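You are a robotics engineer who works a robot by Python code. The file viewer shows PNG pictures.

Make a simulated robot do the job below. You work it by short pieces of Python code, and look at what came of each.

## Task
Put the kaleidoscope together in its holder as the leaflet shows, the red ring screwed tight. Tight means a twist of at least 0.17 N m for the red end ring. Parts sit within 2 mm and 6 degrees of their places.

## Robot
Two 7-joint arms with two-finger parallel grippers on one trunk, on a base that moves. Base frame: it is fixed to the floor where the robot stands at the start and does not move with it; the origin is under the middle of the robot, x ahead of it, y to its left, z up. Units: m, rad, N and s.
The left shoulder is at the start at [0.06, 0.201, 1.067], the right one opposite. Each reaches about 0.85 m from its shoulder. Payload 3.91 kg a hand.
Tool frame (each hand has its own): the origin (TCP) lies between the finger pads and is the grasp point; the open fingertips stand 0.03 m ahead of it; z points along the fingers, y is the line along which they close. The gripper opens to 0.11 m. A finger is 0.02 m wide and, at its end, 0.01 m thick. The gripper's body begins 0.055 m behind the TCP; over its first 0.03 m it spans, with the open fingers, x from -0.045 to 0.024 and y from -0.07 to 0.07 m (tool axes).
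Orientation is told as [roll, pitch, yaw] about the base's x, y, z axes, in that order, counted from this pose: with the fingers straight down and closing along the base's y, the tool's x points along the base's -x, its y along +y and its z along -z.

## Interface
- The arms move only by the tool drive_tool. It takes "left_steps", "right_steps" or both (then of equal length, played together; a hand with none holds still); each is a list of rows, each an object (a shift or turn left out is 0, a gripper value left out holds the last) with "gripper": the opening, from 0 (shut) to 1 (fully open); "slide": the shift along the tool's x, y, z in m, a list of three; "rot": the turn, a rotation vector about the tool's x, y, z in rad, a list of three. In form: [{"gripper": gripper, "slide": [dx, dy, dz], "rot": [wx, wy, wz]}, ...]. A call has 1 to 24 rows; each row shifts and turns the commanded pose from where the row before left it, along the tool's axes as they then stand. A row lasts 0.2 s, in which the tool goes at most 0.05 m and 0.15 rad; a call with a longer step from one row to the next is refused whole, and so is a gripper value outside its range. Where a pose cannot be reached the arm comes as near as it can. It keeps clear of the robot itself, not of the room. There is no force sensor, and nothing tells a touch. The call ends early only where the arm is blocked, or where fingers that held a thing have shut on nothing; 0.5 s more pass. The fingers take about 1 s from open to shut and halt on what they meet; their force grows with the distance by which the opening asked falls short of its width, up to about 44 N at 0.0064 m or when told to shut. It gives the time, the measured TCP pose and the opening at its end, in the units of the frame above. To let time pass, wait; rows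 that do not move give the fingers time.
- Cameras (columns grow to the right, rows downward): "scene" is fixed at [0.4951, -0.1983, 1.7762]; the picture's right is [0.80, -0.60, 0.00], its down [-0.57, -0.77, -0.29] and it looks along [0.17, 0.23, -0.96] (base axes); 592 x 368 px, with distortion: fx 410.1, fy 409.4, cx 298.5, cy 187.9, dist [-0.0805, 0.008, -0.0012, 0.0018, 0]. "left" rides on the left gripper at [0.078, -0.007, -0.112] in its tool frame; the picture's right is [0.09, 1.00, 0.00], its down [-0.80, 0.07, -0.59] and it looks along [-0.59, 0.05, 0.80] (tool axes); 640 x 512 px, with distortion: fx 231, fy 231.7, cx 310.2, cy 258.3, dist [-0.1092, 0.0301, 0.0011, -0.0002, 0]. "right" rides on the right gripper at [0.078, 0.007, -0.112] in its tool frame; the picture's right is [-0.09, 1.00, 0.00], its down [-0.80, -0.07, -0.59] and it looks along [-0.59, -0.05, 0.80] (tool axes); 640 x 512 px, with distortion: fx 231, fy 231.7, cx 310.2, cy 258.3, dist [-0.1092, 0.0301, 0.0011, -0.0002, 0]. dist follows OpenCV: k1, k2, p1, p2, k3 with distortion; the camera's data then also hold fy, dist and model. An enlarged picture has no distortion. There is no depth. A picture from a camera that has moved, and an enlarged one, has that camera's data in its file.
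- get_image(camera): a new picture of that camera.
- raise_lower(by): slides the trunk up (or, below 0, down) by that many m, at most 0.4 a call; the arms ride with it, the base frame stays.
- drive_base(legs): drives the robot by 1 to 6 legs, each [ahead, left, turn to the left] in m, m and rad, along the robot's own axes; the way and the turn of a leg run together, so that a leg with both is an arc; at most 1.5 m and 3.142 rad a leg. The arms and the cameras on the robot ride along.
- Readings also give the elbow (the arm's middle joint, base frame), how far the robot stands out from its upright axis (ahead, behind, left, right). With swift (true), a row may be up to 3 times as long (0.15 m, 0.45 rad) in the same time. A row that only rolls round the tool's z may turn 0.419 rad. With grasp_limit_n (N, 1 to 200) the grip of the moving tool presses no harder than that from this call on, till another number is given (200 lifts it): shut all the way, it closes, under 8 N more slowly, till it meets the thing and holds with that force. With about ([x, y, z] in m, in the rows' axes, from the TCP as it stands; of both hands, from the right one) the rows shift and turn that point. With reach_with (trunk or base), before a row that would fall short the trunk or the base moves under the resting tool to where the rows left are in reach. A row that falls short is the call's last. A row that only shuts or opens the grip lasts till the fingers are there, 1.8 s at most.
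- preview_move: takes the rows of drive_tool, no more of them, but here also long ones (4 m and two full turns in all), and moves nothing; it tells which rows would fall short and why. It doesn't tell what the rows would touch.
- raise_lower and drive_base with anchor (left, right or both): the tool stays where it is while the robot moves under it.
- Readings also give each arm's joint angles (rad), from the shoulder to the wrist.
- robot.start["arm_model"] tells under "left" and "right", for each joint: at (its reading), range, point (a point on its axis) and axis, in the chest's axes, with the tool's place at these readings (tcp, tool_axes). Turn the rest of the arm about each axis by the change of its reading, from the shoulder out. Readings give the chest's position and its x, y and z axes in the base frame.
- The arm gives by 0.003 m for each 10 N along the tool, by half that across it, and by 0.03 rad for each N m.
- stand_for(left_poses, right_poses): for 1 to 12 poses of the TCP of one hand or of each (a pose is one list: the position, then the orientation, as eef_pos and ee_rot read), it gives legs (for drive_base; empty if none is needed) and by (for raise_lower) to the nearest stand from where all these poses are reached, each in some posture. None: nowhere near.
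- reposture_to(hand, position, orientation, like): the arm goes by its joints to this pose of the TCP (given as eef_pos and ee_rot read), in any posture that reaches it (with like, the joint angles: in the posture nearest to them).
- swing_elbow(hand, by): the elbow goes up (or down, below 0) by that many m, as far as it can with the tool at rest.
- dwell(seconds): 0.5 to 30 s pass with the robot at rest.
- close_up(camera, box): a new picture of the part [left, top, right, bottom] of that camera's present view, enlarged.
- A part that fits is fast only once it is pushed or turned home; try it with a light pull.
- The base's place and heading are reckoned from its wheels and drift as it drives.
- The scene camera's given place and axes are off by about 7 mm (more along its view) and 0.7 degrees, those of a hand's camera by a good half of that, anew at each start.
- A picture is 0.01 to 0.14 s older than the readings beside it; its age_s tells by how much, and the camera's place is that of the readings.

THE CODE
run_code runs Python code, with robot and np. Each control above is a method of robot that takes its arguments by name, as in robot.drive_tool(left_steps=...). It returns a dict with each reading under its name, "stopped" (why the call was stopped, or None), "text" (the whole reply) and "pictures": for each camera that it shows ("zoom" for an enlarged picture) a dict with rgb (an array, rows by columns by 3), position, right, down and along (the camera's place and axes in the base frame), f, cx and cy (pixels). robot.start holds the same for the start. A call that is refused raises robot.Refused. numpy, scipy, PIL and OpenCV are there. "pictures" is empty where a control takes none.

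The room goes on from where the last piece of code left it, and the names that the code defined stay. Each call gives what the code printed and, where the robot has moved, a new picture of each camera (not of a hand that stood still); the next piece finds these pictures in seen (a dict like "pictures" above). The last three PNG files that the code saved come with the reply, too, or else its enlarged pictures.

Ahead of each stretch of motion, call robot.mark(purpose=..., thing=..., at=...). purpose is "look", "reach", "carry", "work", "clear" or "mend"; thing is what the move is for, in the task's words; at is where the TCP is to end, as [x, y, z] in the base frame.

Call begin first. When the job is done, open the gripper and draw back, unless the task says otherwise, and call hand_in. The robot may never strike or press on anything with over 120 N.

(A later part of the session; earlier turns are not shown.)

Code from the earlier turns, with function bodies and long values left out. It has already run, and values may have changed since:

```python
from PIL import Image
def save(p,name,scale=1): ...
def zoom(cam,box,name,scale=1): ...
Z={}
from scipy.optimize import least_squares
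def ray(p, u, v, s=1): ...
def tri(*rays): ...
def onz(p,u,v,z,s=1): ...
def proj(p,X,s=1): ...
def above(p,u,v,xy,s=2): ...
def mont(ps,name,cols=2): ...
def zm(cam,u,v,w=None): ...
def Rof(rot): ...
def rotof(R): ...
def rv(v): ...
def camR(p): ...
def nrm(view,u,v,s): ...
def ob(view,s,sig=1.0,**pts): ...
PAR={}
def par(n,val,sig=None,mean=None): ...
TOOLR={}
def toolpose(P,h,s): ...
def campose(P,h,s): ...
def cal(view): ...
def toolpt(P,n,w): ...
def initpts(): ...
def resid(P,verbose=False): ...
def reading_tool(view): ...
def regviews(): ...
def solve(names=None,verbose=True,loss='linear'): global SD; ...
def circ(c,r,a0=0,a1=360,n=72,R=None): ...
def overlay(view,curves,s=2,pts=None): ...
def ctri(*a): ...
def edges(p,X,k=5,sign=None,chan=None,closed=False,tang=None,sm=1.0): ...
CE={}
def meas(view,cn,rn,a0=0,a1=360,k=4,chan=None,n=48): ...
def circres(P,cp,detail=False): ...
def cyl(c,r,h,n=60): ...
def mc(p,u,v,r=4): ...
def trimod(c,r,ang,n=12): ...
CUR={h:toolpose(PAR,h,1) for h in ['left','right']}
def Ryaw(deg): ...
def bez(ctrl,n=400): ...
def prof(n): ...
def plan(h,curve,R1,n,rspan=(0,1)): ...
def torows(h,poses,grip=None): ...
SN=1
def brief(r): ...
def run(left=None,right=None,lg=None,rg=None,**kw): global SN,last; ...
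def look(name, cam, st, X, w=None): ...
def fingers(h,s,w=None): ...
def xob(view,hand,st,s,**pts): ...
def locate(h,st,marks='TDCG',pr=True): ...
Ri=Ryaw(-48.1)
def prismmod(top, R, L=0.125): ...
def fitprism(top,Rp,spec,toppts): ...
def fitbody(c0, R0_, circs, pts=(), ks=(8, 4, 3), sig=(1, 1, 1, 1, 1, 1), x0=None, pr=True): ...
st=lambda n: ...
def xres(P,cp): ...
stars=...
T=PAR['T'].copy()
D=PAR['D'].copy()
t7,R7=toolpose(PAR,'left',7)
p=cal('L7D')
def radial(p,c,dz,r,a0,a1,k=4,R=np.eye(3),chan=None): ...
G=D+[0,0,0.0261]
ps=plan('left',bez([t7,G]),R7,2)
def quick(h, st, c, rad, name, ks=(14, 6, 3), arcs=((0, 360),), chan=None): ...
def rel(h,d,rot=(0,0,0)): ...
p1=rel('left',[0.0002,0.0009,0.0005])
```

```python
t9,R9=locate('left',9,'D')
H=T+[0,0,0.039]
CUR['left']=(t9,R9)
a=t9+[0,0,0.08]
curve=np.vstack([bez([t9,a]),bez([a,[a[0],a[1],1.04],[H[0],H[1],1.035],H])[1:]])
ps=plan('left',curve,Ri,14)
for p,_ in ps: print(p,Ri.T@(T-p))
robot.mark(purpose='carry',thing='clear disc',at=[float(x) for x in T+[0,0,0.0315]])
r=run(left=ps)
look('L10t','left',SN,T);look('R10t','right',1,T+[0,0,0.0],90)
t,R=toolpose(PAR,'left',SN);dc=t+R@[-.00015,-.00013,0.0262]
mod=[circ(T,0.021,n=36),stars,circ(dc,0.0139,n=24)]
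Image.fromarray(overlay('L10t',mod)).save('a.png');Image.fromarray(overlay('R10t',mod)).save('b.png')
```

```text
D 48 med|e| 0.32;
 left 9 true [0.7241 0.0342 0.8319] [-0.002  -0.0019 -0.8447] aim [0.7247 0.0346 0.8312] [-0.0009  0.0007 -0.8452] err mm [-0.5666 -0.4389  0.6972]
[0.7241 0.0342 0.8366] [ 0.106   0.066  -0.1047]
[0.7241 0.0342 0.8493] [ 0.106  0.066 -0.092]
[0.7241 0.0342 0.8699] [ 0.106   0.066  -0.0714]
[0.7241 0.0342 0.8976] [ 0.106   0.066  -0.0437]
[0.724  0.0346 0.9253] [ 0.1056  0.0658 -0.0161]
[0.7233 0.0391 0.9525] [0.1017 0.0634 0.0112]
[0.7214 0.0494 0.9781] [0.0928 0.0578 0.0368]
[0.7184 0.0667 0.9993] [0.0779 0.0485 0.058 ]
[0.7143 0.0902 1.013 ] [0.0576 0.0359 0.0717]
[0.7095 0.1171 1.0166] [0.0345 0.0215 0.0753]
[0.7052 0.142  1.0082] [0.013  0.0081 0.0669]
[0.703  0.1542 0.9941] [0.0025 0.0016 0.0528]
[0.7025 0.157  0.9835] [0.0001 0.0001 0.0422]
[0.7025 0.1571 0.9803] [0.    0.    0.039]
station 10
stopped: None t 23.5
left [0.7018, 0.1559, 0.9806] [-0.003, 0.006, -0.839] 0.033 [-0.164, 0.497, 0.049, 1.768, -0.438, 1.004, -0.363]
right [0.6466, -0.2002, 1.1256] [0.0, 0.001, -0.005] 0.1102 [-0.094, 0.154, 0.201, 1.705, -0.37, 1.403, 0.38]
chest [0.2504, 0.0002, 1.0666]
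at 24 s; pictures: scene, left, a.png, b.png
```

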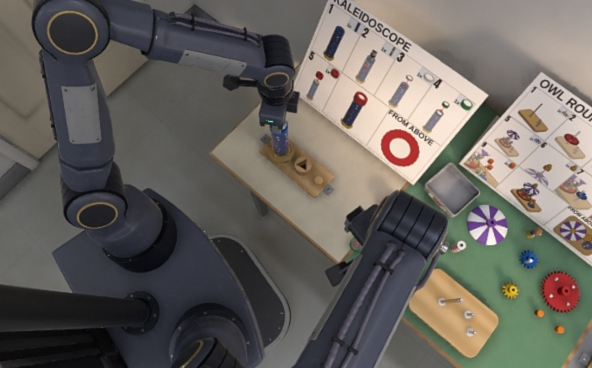

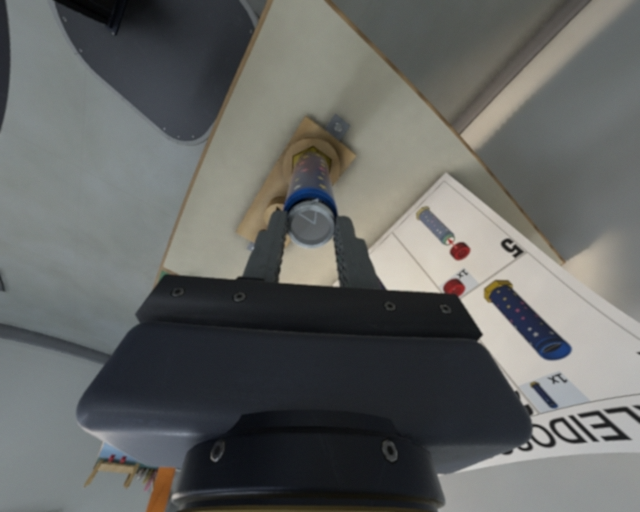

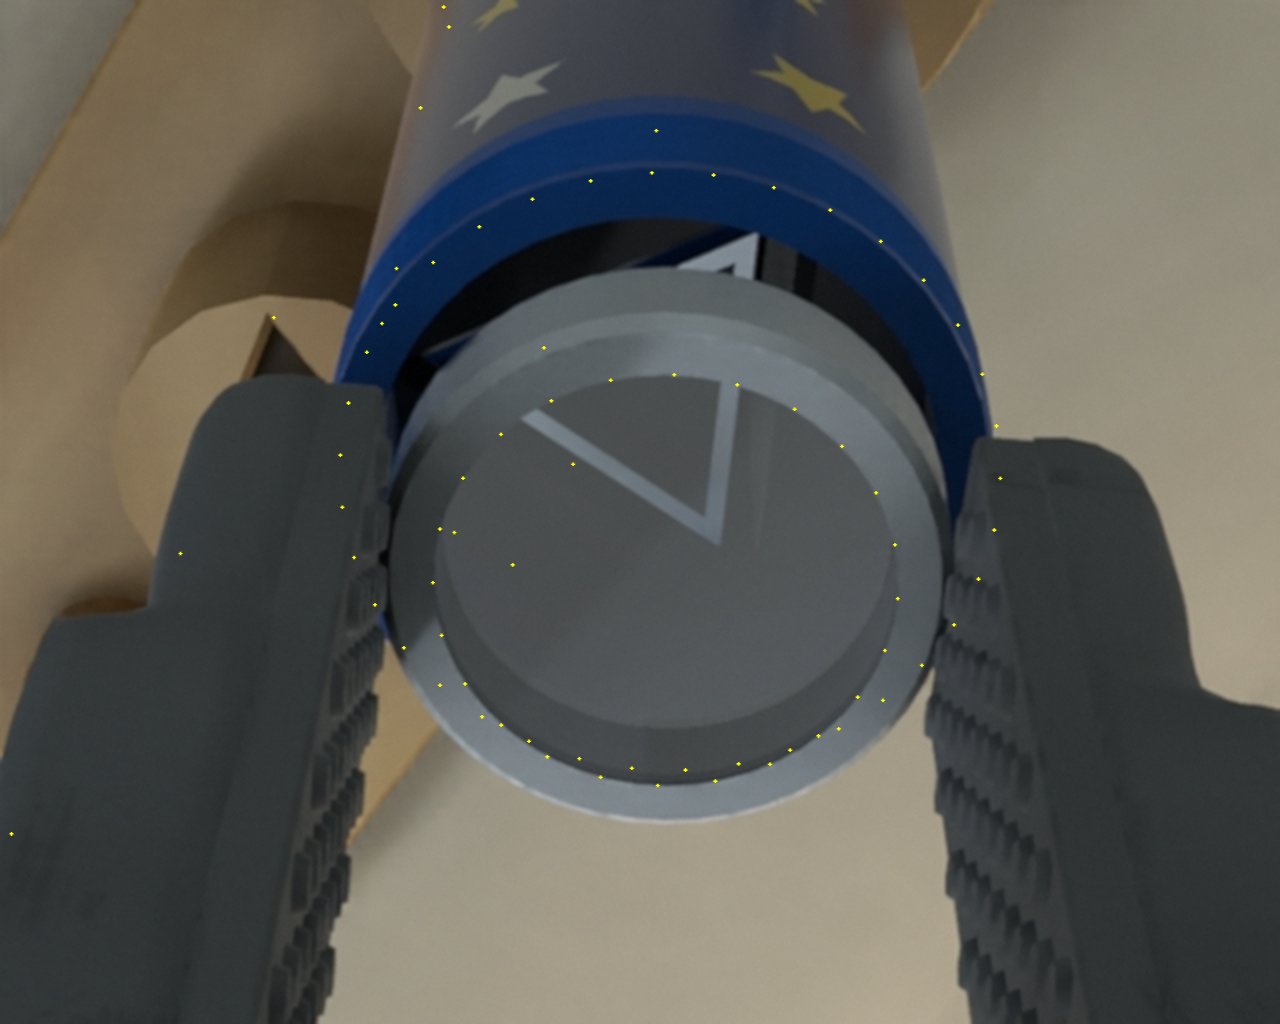

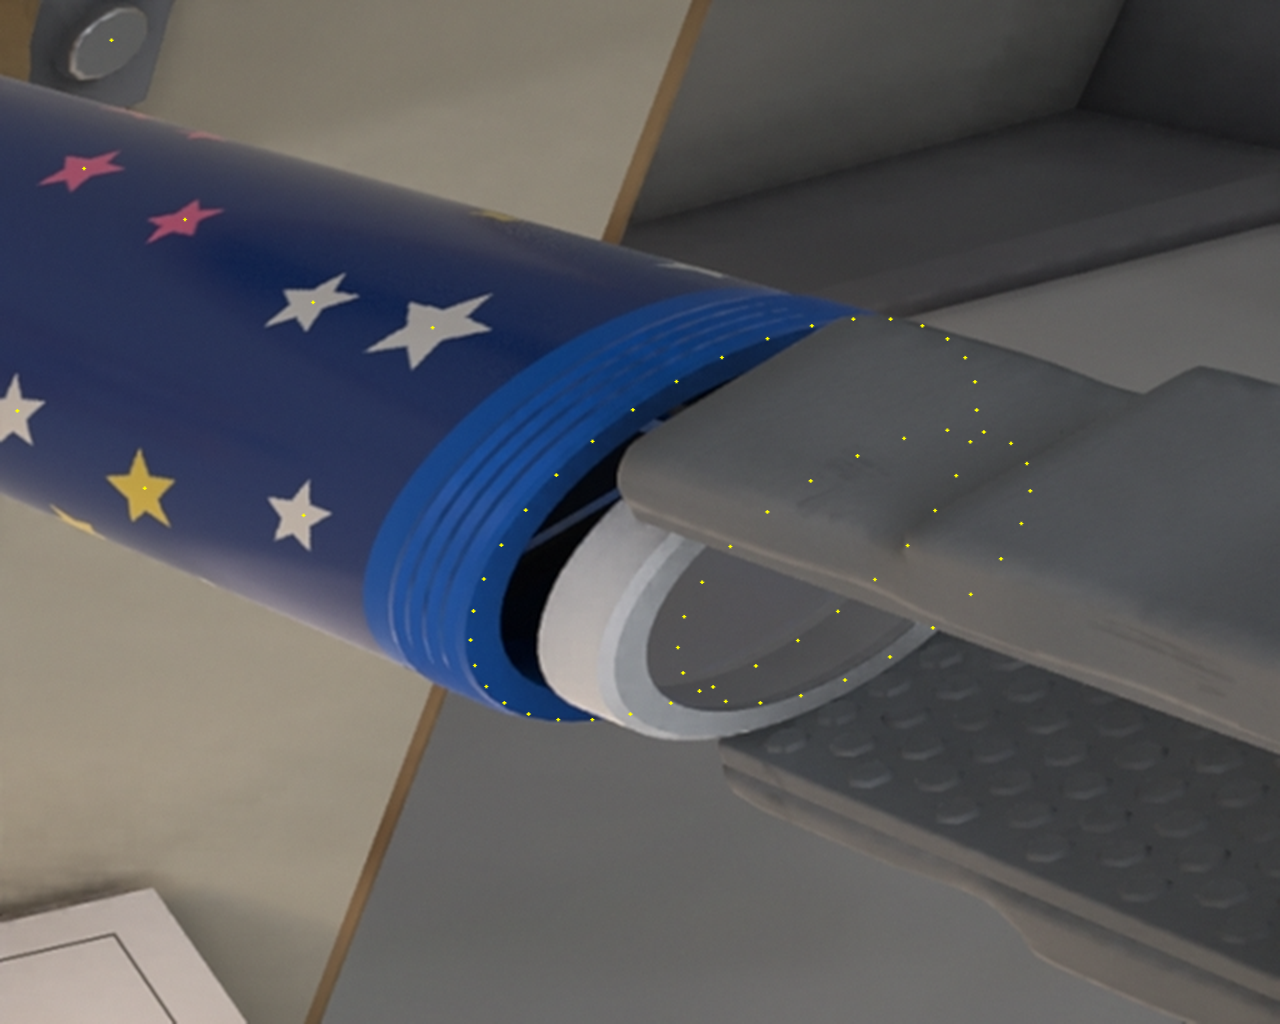

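```python
look('L10h','left',10,PAR['Ph1']);look('L10m','left',10,PAR['Pm1']);look('S10','scene',0,T,98)
mod=[stars]
Image.fromarray(overlay('L10h',mod)).save('a.png');mont([overlay('L10m',mod,1),overlay('S10',mod+[circ(T,0.021,n=36)],1)],'b.png')
# fix the left camera on the tube (assumed unmoved) as a first step
for k in (10,5,3):
    meas('L10t','T','Ti',85,190,k=k);solve(['n_left_10'],False)
t,R=toolpose(PAR,'left',10);print(t,rotof(R));dc=t+R@[-.00015,-.00013,0.0262]
c,Rd,x=fitbody(dc,np.eye(3),[('L10t',0,0.0139,0,360,None),('R10t',0,0.0139,-90,10,None)],ks=(16,10,5,3),sig=(1,1,1,1,1,1e-6))
print(x*1000,c-T,R.T@(c-t),np.degrees(R.T@x[3:]))
Image.fromarray(overlay('R10t',[circ(c,0.0139,R=Rd,n=36),circ(c-0.007*Rd[:,2],0.01735,R=Rd,n=48)]+fingers('left',10))).save('c.png')
```

```text
[0.7031 0.1575 0.9805] [-0.003   0.0057 -0.8378]
   ('L10t', 0, 0.0139, 0, 360) 59 med 0.33 mad 0.49
   ('R10t', 0, 0.0139, -90, 10) 16 med 0.19 mad 0.10
[  0.7457  -0.6779  -1.8179  -8.7814 -24.3476   0.    ] [ 0.0012 -0.0004  0.0112] [-0.0012 -0.      0.028 ] [-0.7001 -1.3073 -0.    ]
at 24 s; pictures: a.png, b.png, c.png
```

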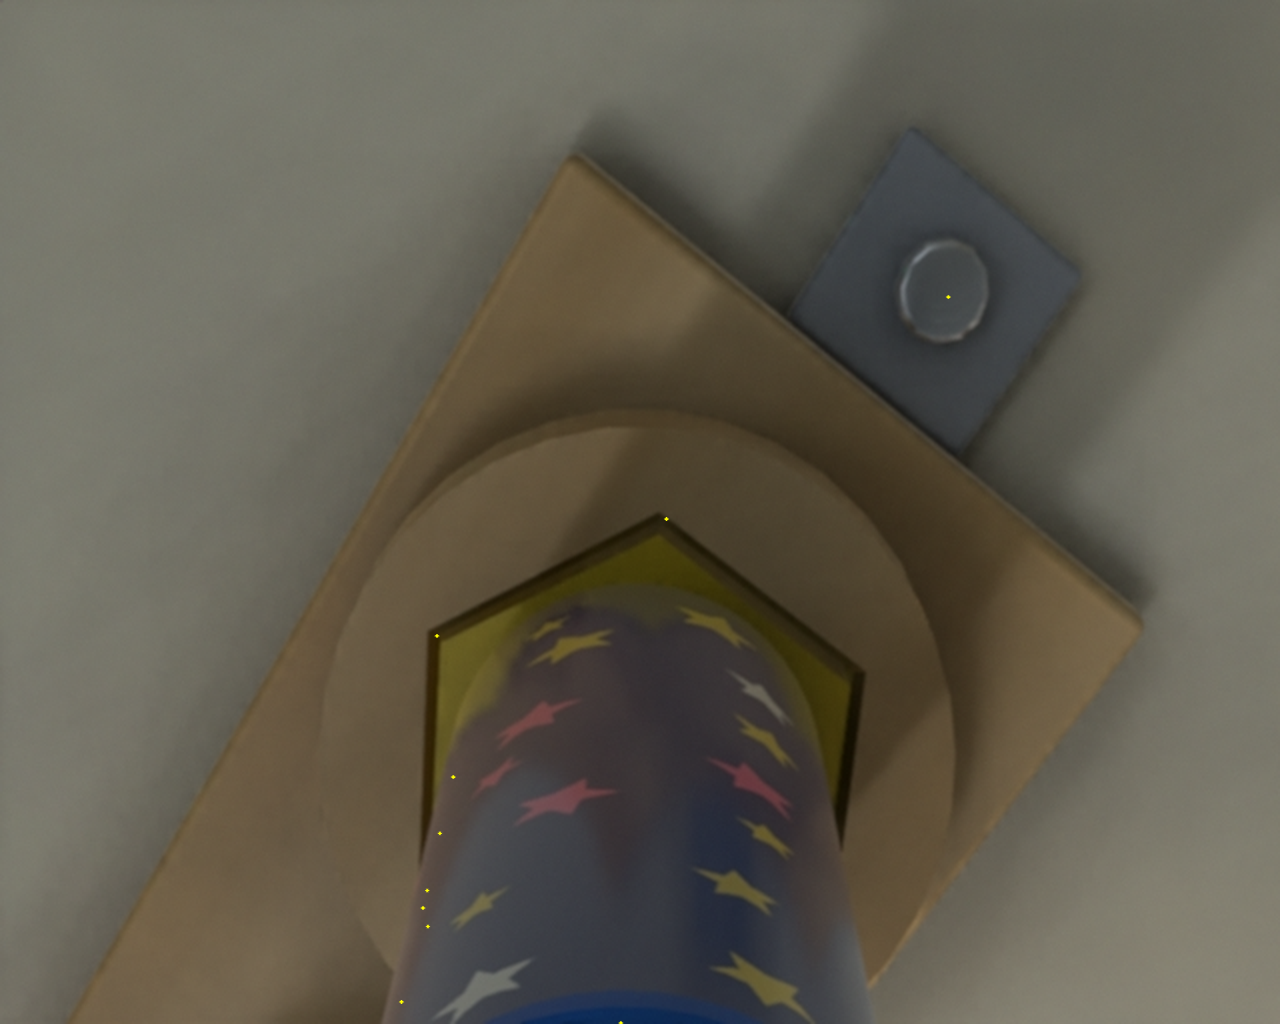

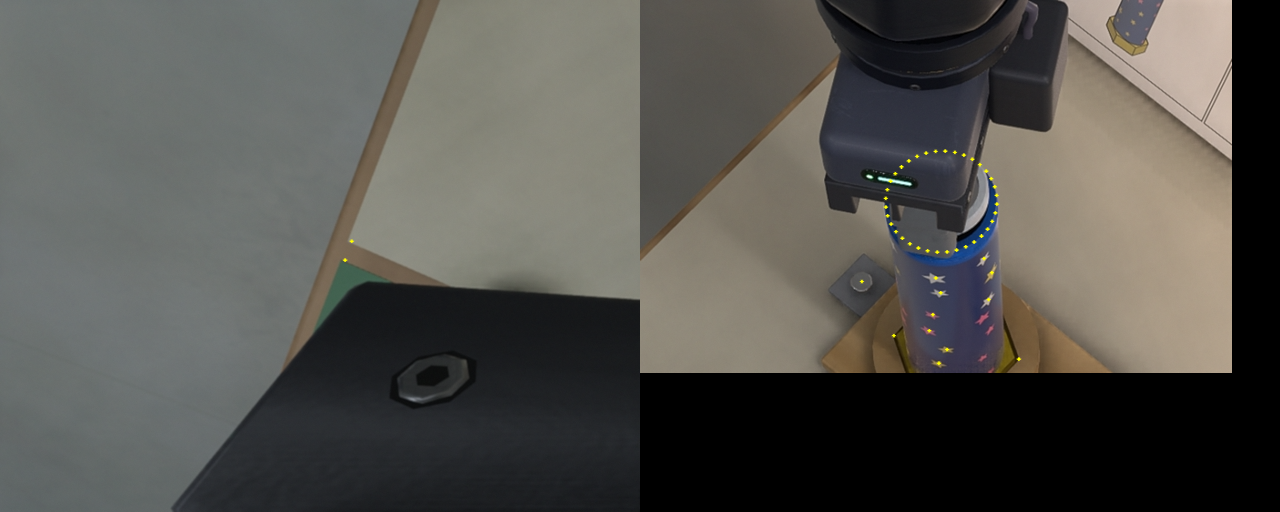

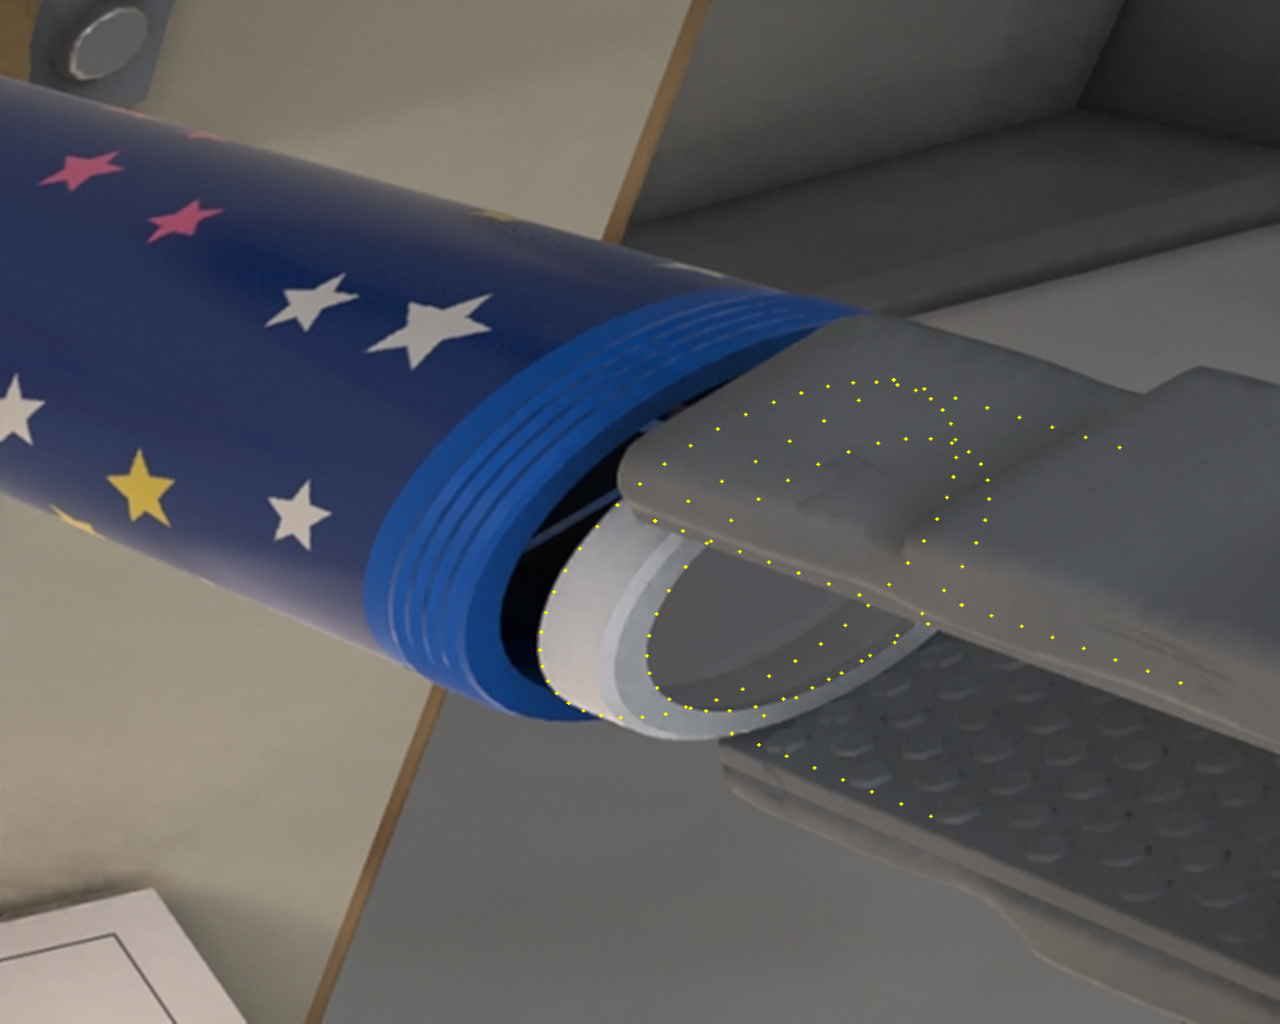

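```python
del CE[('L10t','T','Ti')]
ob('L10h',2,h1=(660,512),h2=(428,630),sB=(944,291));ob('L10t',2,1.5,k2=(268,312));ob('L10m',1,m1=(349.5,241),m2=(343,260))
xob('R10t','left',10,2,Tfb=(721,740))
solve(['n_left_10'],True);t,R=toolpose(PAR,'left',10);print(t,rotof(R),SD['n_left_10'])
def fittube(specs,ks=(8,4,3),c0=None):
    c,Rt,x=fitbody(T if c0 is None else c0,np.eye(3),specs,ks=ks,sig=(1,1,1,1e-6,1e-6,1e-6));return c
Ti=PAR['Ti'][0]
Tn=fittube([('L10t',0,Ti,85,190,None),('R10t',0,Ti,-150,-40,None)]);print('tube',(Tn-T)*1000)
c,Rd,x=fitbody(c,np.eye(3),[('L10t',0,0.0139,60,200,None),('L10t',0,0.0139,-130,30,None),('R10t',0,0.0139,-90,10,None),('R10t',-0.007,0.01735,-100,-40,None),('L10t',-0.007,0.01735,90,175,None)],ks=(8,5,3),sig=(1,1,1,1,1,1e-6))
print('disc-T',(c-Tn)*1000,'bottom',(c-0.007*Rd[:,2]-Tn)*1000,'in tool',R.T@(c-t)*1000,'tilt',np.degrees(x[3:]))
```

```text
Sc m3 [ 0.7899 -3.0532]
chi2 347.6290900698075 2197
[0.7034 0.1572 0.9801] [-0.0038  0.0062 -0.8391] [0.0002 0.0002 0.0002 0.001  0.001  0.0006]
   ('L10t', 0, np.float64(0.01787739042810939), 85, 190) 17 med 0.05 mad 0.08
   ('R10t', 0, np.float64(0.01787739042810939), -150, -40) 15 med -0.04 mad 0.34
tube [ 0.1632 -0.3317 -0.1782]
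   ('L10t', 0, 0.0139, 60, 200) 22 med -0.08 mad 0.33
   ('L10t', 0, 0.0139, -130, 30) 26 med 0.27 mad 0.25
   ('R10t', 0, 0.0139, -90, 10) 16 med -0.09 mad 0.22
   ('R10t', -0.007, 0.01735, -100, -40) 10 med 1.05 mad 0.08
   ('L10t', -0.007, 0.01735, 90, 175) 14 med 1.64 mad 0.19
disc-T [ 1.0173 -0.2222 11.5291] bottom [ 1.1439 -0.2325  4.5303] in tool [-0.8325 -0.068  27.46  ] tilt [-0.0843 -1.0361 -0.    ]
at 24 s; pictures: none, as the robot has not moved
```

```python
p=cal('L7D');D=PAR['D']
print('far outer',radial(p,D,-0.0009,0.01735,-100,0),'near chamfer',radial(p,D,-0.0009,0.01735,90,175),'near bottom',radial(p,D,-0.0072,0.01735,90,175))
def dcircs(v): return [(v,0,0.0139,70,195,None),(v,0,0.0139,-125,25,None),(v,-0.0009,0.01735,-115,15,None),(v,-0.0009,0.01735,90,175,None),(v,-0.0072,0.01735,80,185,None)]
for v,s in [('L7D',7),('L8D',8),('L9D',9),('L10t',10)]:
    tt,RR_=toolpose(PAR,'left',s);c0=tt+RR_@({7:[-.0006,.0005,.034],8:[.0003,.00096,.0268]}.get(s,[-.00015,-.00013,.0262]))
    c_,R_,x_=fitbody(c0,np.eye(3),dcircs(v),ks=(3,2,2),sig=(1,1,1,1,1,1e-6),pr=s in(7,10))
    print(v,'in tool',RR_.T@(c_-tt)*1000,'axis in tool deg',np.degrees(RR_.T@R_[:,2])[:2],'world tilt',np.degrees(x_[3:5]))
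Image.fromarray(overlay('R10t',[circ(c_,0.0139,R=R_,n=36),circ(c_-0.0072*R_[:,2],0.01735,R=R_,n=48)]+fingers('left',10,0.0346))).save('c.png')
```

```text
far outer (np.float64(17.43), np.float64(0.02)) near chamfer (np.float64(17.32), np.float64(0.01)) near bottom (np.float64(17.35), np.float64(0.03))
   ('L7D', 0, 0.0139, 70, 195) 20 med 0.06 mad 0.05
   ('L7D', 0, 0.0139, -125, 25) 25 med -0.22 mad 0.06
   ('L7D', -0.0009, 0.01735, -115, 15) 21 med 0.27 mad 0.07
   ('L7D', -0.0009, 0.01735, 90, 175) 14 med -0.17 mad 0.10
   ('L7D', -0.0072, 0.01735, 80, 185) 17 med 0.09 mad 0.09
L7D in tool [-0.5561  0.5086 33.8436] axis in tool deg [ 0.0076 -0.0229] world tilt [0.006  0.0407]
L8D in tool [ 0.3134  0.9573 26.727 ] axis in tool deg [ 0.1919 -0.0504] world tilt [-0.1469  0.0455]
L9D in tool [-0.3328 -0.1252 26.4953] axis in tool deg [ 0.3302 -0.7314] world tilt [ 0.0827 -0.7519]
   ('L10t', 0, 0.0139, 70, 195) 19 med 0.03 mad 0.14
   ('L10t', 0, 0.0139, -125, 25) 25 med 0.18 mad 0.17
   ('L10t', -0.0009, 0.01735, -115, 15) 16 med -1.19 mad 0.57
   ('L10t', -0.0009, 0.01735, 90, 175) 14 med -0.06 mad 0.20
   ('L10t', -0.0072, 0.01735, 80, 185) 16 med 0.08 mad 0.14
L10t in tool [-0.2429 -0.1298 26.3278] axis in tool deg [-0.2212 -0.6561] world tilt [0.7203 0.0601]
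at 24 s; pictures: c.png
```

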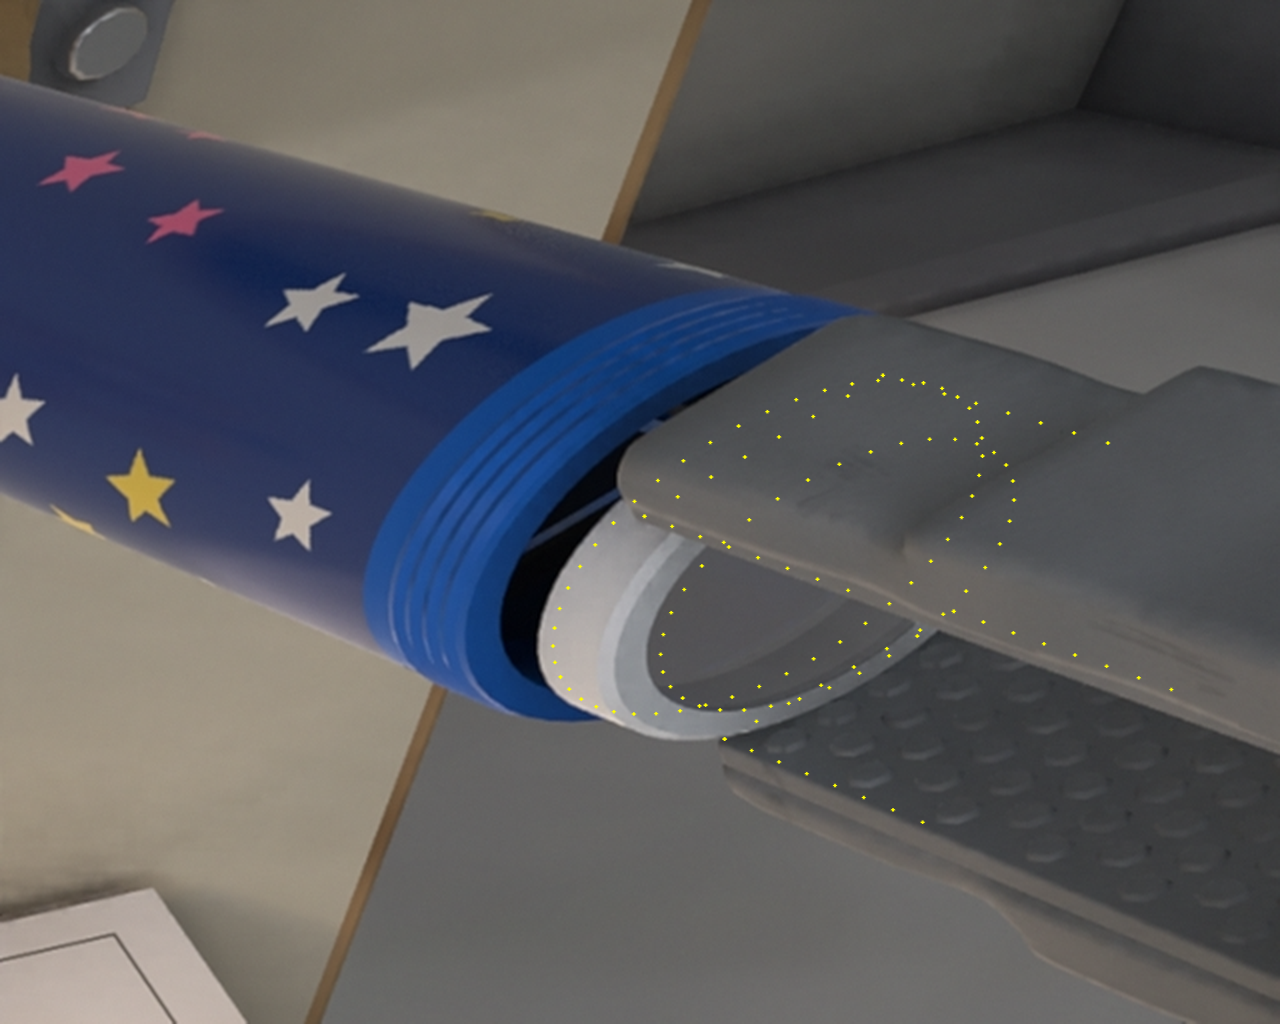

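```python
def dcircs2(vl,vr): return [(vl,0,0.0140,70,195,None),(vl,0,0.0140,-125,25,None),(vl,-0.0009,0.0175,90,175,None),(vl,-0.0072,0.0175,80,185,None),(vr,0,0.01395,-90,10,None),(vr,-0.0072,0.0175,-100,-40,None),(vr,0,0.0166,-95,-60,None)]
c,Rd,x=fitbody(c,np.eye(3),dcircs2('L10t','R10t'),ks=(3,2,2),sig=(1,1,1,1,1,1e-6))
Tn=fittube([('L10t',0,0.01797,85,190,None),('R10t',0,0.0179,-150,-40,None)]);print('tube',(Tn-T)*1000)
e=c-0.0072*Rd[:,2]-Tn
print('disc-T',(c-Tn)*1000,'bottom',e*1000,'in tool',R.T@(c-t)*1000,'tilt',np.degrees(x[3:]))
DIN=(R.T@(c-t),R.T@Rd)
CUR['left']=(t,R)
if np.hypot(*e[:2])<0.002 and np.abs(np.degrees(x[3:])).max()<2:
    p1=(t+[-e[0],-e[1],-0.0022],R)
    r=run(left=[p1])
    def discstate():
        s=SN;vl,vr='L%dt'%s,'R%dt'%s
        look(vl,'left',s,T);look(vr,'right',1,T,90);look('L%dh'%s,'left',s,PAR['Ph1'])
        return vl,vr
    vl,vr=discstate()
    save(Z[vl],'a.png',2);save(Z[vr],'b.png',2);save(Z['L%dh'%SN],'c.png',2)
```

```text
('L10t', 0, 0.014, 70, 195) 19 med 0.01 mad 0.17
   ('L10t', 0, 0.014, -125, 25) 25 med -0.14 mad 0.10
   ('L10t', -0.0009, 0.0175, 90, 175) 14 med -0.23 mad 0.20
   ('L10t', -0.0072, 0.0175, 80, 185) 16 med 0.03 mad 0.20
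   ('R10t', 0, 0.01395, -90, 10) 16 med 0.01 mad 0.13
   ('R10t', -0.0072, 0.0175, -100, -40) 10 med 0.19 mad 0.09
   ('R10t', 0, 0.0166, -95, -60) 8 med -0.29 mad 0.04
   ('L10t', 0, 0.01797, 85, 190) 17 med 0.05 mad 0.10
   ('R10t', 0, 0.0179, -150, -40) 15 med -0.00 mad 0.15
tube [ 0.2075 -0.3843 -0.0891]
disc-T [ 0.912  -0.1197 11.7186] bottom [ 0.9102 -0.038   4.519 ] in tool [-0.753  -0.0812 27.1821] tilt [ 0.65    0.0143 -0.    ]
station 11
stopped: None t 24.2
left [0.7009, 0.1566, 0.9791] [-0.003, 0.006, -0.839] 0.033 [-0.164, 0.497, 0.047, 1.775, -0.44, 0.997, -0.361]
right [0.6467, -0.2002, 1.1255] [0.0, 0.001, -0.005] 0.1102 [-0.094, 0.154, 0.201, 1.705, -0.37, 1.403, 0.38]
chest [0.2505, 0.0002, 1.0666]
at 24 s; pictures: scene, a.png, b.png, c.png
```

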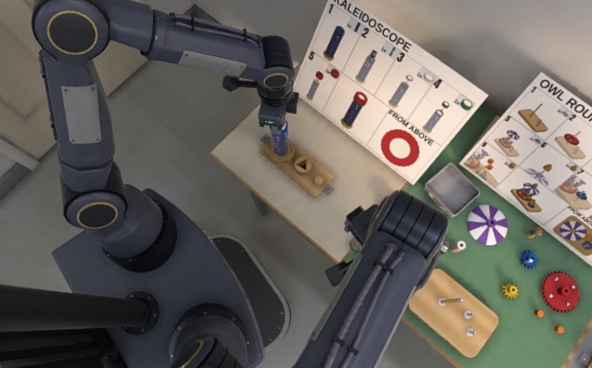

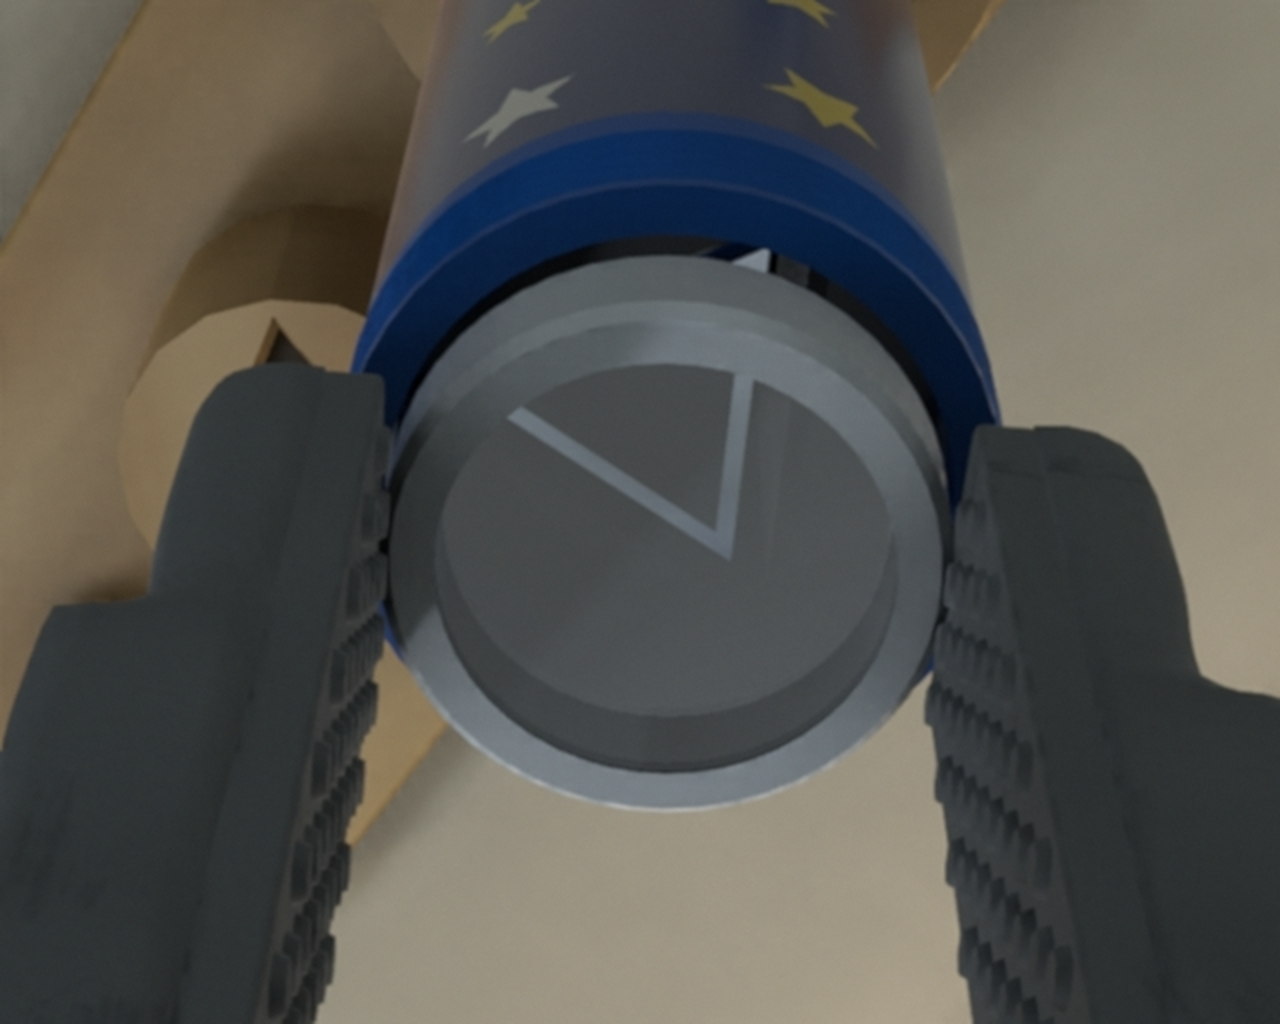

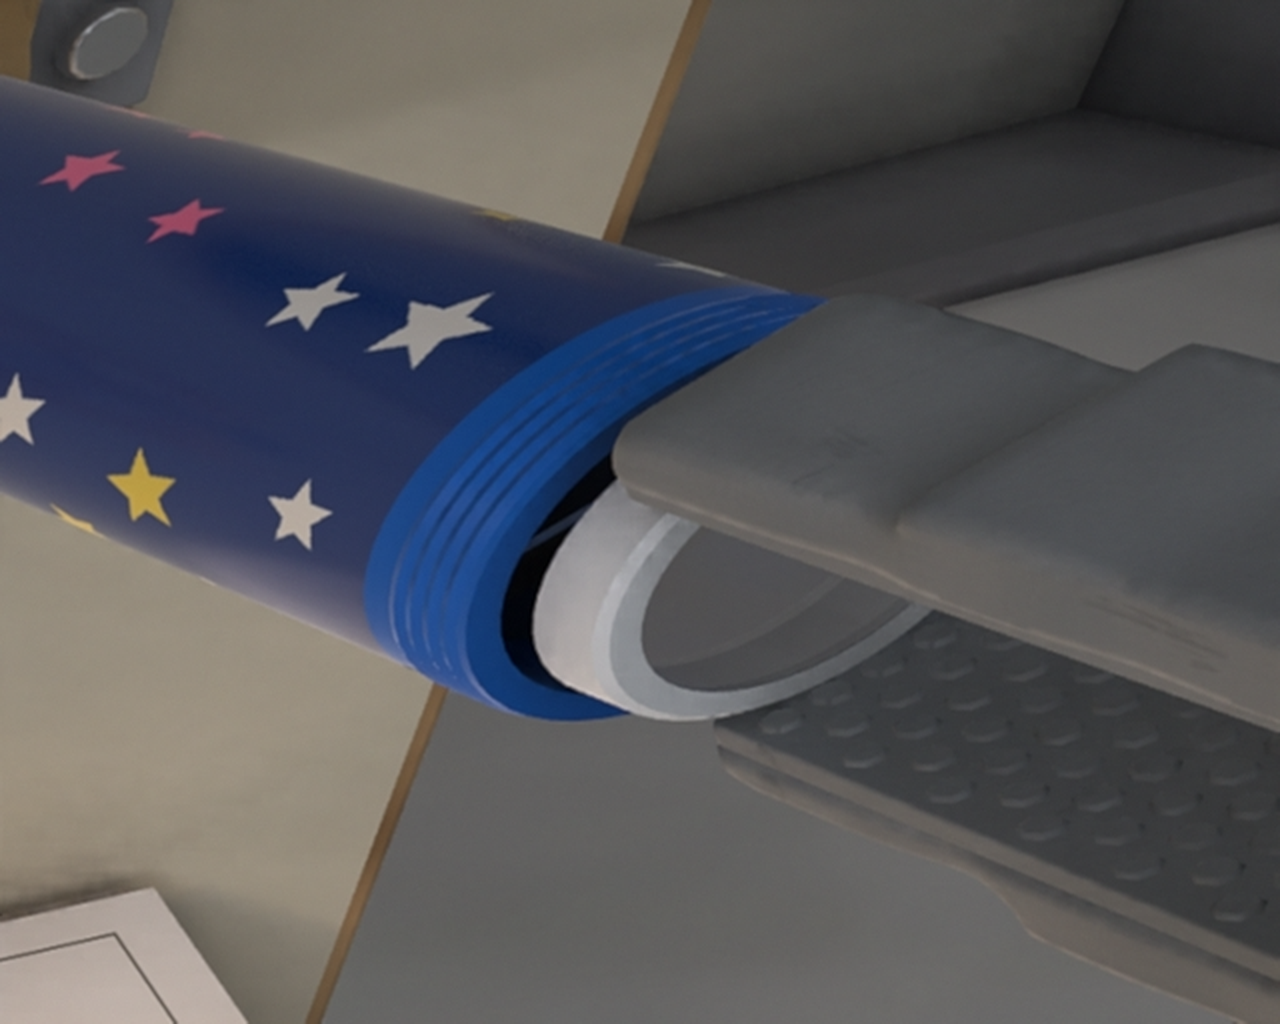

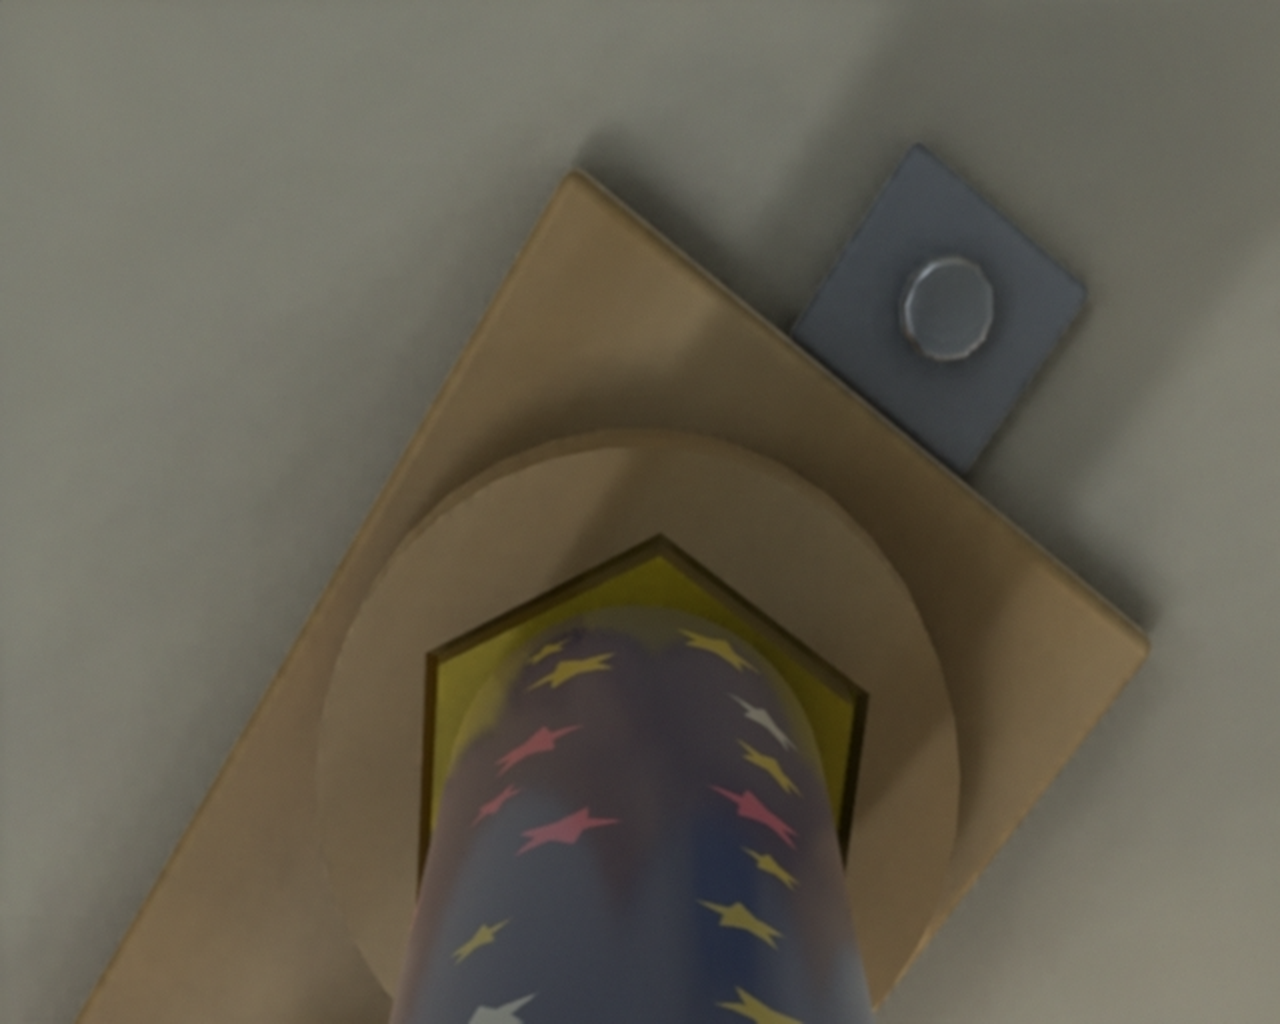

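```python
def joint(h,st,IN,tubespec,partspec,t0=None,ks=(14,8,4,3),tsig=0.0005,T0=None):
    key='n_%s_%s'%(h,st);T0=Tn if T0 is None else T0
    x=np.zeros(8)
    if t0 is not None: x[:3]=t0-TOOLR[(h,st)][0]
    def bodies(x):
        PAR[key]=x[:6].copy();t,R=toolpose(PAR,h,st)
        tl=rv([-x[7]/0.155,x[6]/0.155,0])
        return {0:(T0+[x[6],x[7],0],tl),1:(t+R@IN[0],R@IN[1])}
    specs=[(0,)+s for s in tubespec]+[(1,)+s for s in partspec]
    for k in ks:
        B=bodies(x);data=[]
        for b,v,dz,r,a0,a1,ch in specs:
            c,R=B[b];q=circ([0,0,dz],r,a0,a1,max(8,int((a1-a0)/5)));tg=np.cross([0,0,1],q)/r
            uv,keep=edges(cal(v),c+q@R.T,k,chan=ch,tang=tg@R.T)
            if len(keep): data.append((b,v,q[keep],tg[keep],uv,(v,dz,r,a0,a1)))
        def f(x,det=False):
            B=bodies(x);out=[x/np.array([.002]*3+[.001]*3+[tsig]*2)*0.4]
            for b,v,q,tg,uv,nm in data:
                c,R=B[b];p=cal(v);a=proj(p,c+q@R.T);d=proj(p,c+(q+tg*1e-4)@R.T)-a;d/=np.linalg.norm(d,axis=1)[:,None];e=(uv-a)[:,1]*d[:,0]-(uv-a)[:,0]*d[:,1];out.append(e)
                if det: print('  ',b,nm,len(e),'med %.2f mad %.2f'%(np.median(e),np.median(np.abs(e-np.median(e)))))
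            return np.concatenate(out)
        x=least_squares(f,x,loss='soft_l1',f_scale=0.4,x_scale=1e-3).x
    f(x,True);B=bodies(x);t,R=toolpose(PAR,h,st)
    print('tool',t,rotof(R),'tube shift',x[6:]*1000,'part top - tube',(B[1][0]-B[0][0])*1000,'part axis deg',np.degrees(B[1][1][:2,2]))
    return t,R,B
def discjoint(t0):
    vl,vr='L%dt'%SN,'R%dt'%SN
    return joint('left',SN,DIN,[(vl,0,0.01797,85,185,[-1,0,1]),(vr,0,0.0179,-150,-60,[-1,0,1])],dcircs2(vl,vr)[4:6],t0)
t,R,B=discjoint(CUR['left'][0]+[-0.0007,0,0.0005])
e=B[1][0]-0.0072*B[1][1][:,2]-B[0][0];print('bottom',e*1000)
```

```text
0 ('L11t', 0, 0.01797, 85, 185) 20 med -0.02 mad 0.12
   0 ('R11t', 0, 0.0179, -150, -60) 13 med -0.08 mad 0.11
   1 ('R11t', 0, 0.01395, -90, 10) 20 med -0.09 mad 0.09
   1 ('R11t', -0.0072, 0.0175, -100, -40) 12 med 0.16 mad 0.07
tool [0.702  0.1574 0.9784] [-0.0037  0.0051 -0.8386] tube shift [-0.0527  0.0455] part top - tube [-0.4093  0.0802  9.999 ] part axis deg [-0.0346 -0.6084]
bottom [-0.4049  0.1567  2.7994]
at 24 s; pictures: none, as the robot has not moved
```

```python
CUR['left']=(t,R)
d=np.array([-e[0],-e[1],0])
r=run(left=[(t+d+[0,0,-z],R) for z in (0.0012,0.003,0.0048,0.006)])
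vl,vr=discstate()
t,R,B=discjoint(CUR['left'][0])
print('tips above rim',(t[2]-0.03-Tn[2])*1000)
save(Z[vl],'a.png',2);save(Z[vr],'b.png',2)
```

```text
station 12
stopped: None t 25.5
left [0.7011, 0.1569, 0.9713] [-0.003, 0.006, -0.839] 0.033 [-0.162, 0.51, 0.045, 1.78, -0.445, 0.979, -0.354]
right [0.6466, -0.2002, 1.1256] [0.0, 0.001, -0.005] 0.1102 [-0.094, 0.154, 0.201, 1.705, -0.37, 1.403, 0.38]
chest [0.2504, 0.0002, 1.0667]
   0 ('L12t', 0, 0.01797, 85, 185) 20 med 0.01 mad 0.38
   0 ('R12t', 0, 0.0179, -150, -60) 9 med 0.20 mad 1.37
   1 ('R12t', 0, 0.01395, -90, 10) 6 med -0.11 mad 1.41
   1 ('R12t', -0.0072, 0.0175, -100, -40) 12 med -0.07 mad 0.13
tool [0.7026 0.1569 0.9752] [-0.0029  0.0046 -0.8382] tube shift [ 1.2146 -0.3919] part top - tube [-1.0292 -0.0525  6.831 ] part axis deg [-0.0861 -0.6177]
tips above rim 4.015909838800513
at 25 s; pictures: scene, left, a.png, b.png
```

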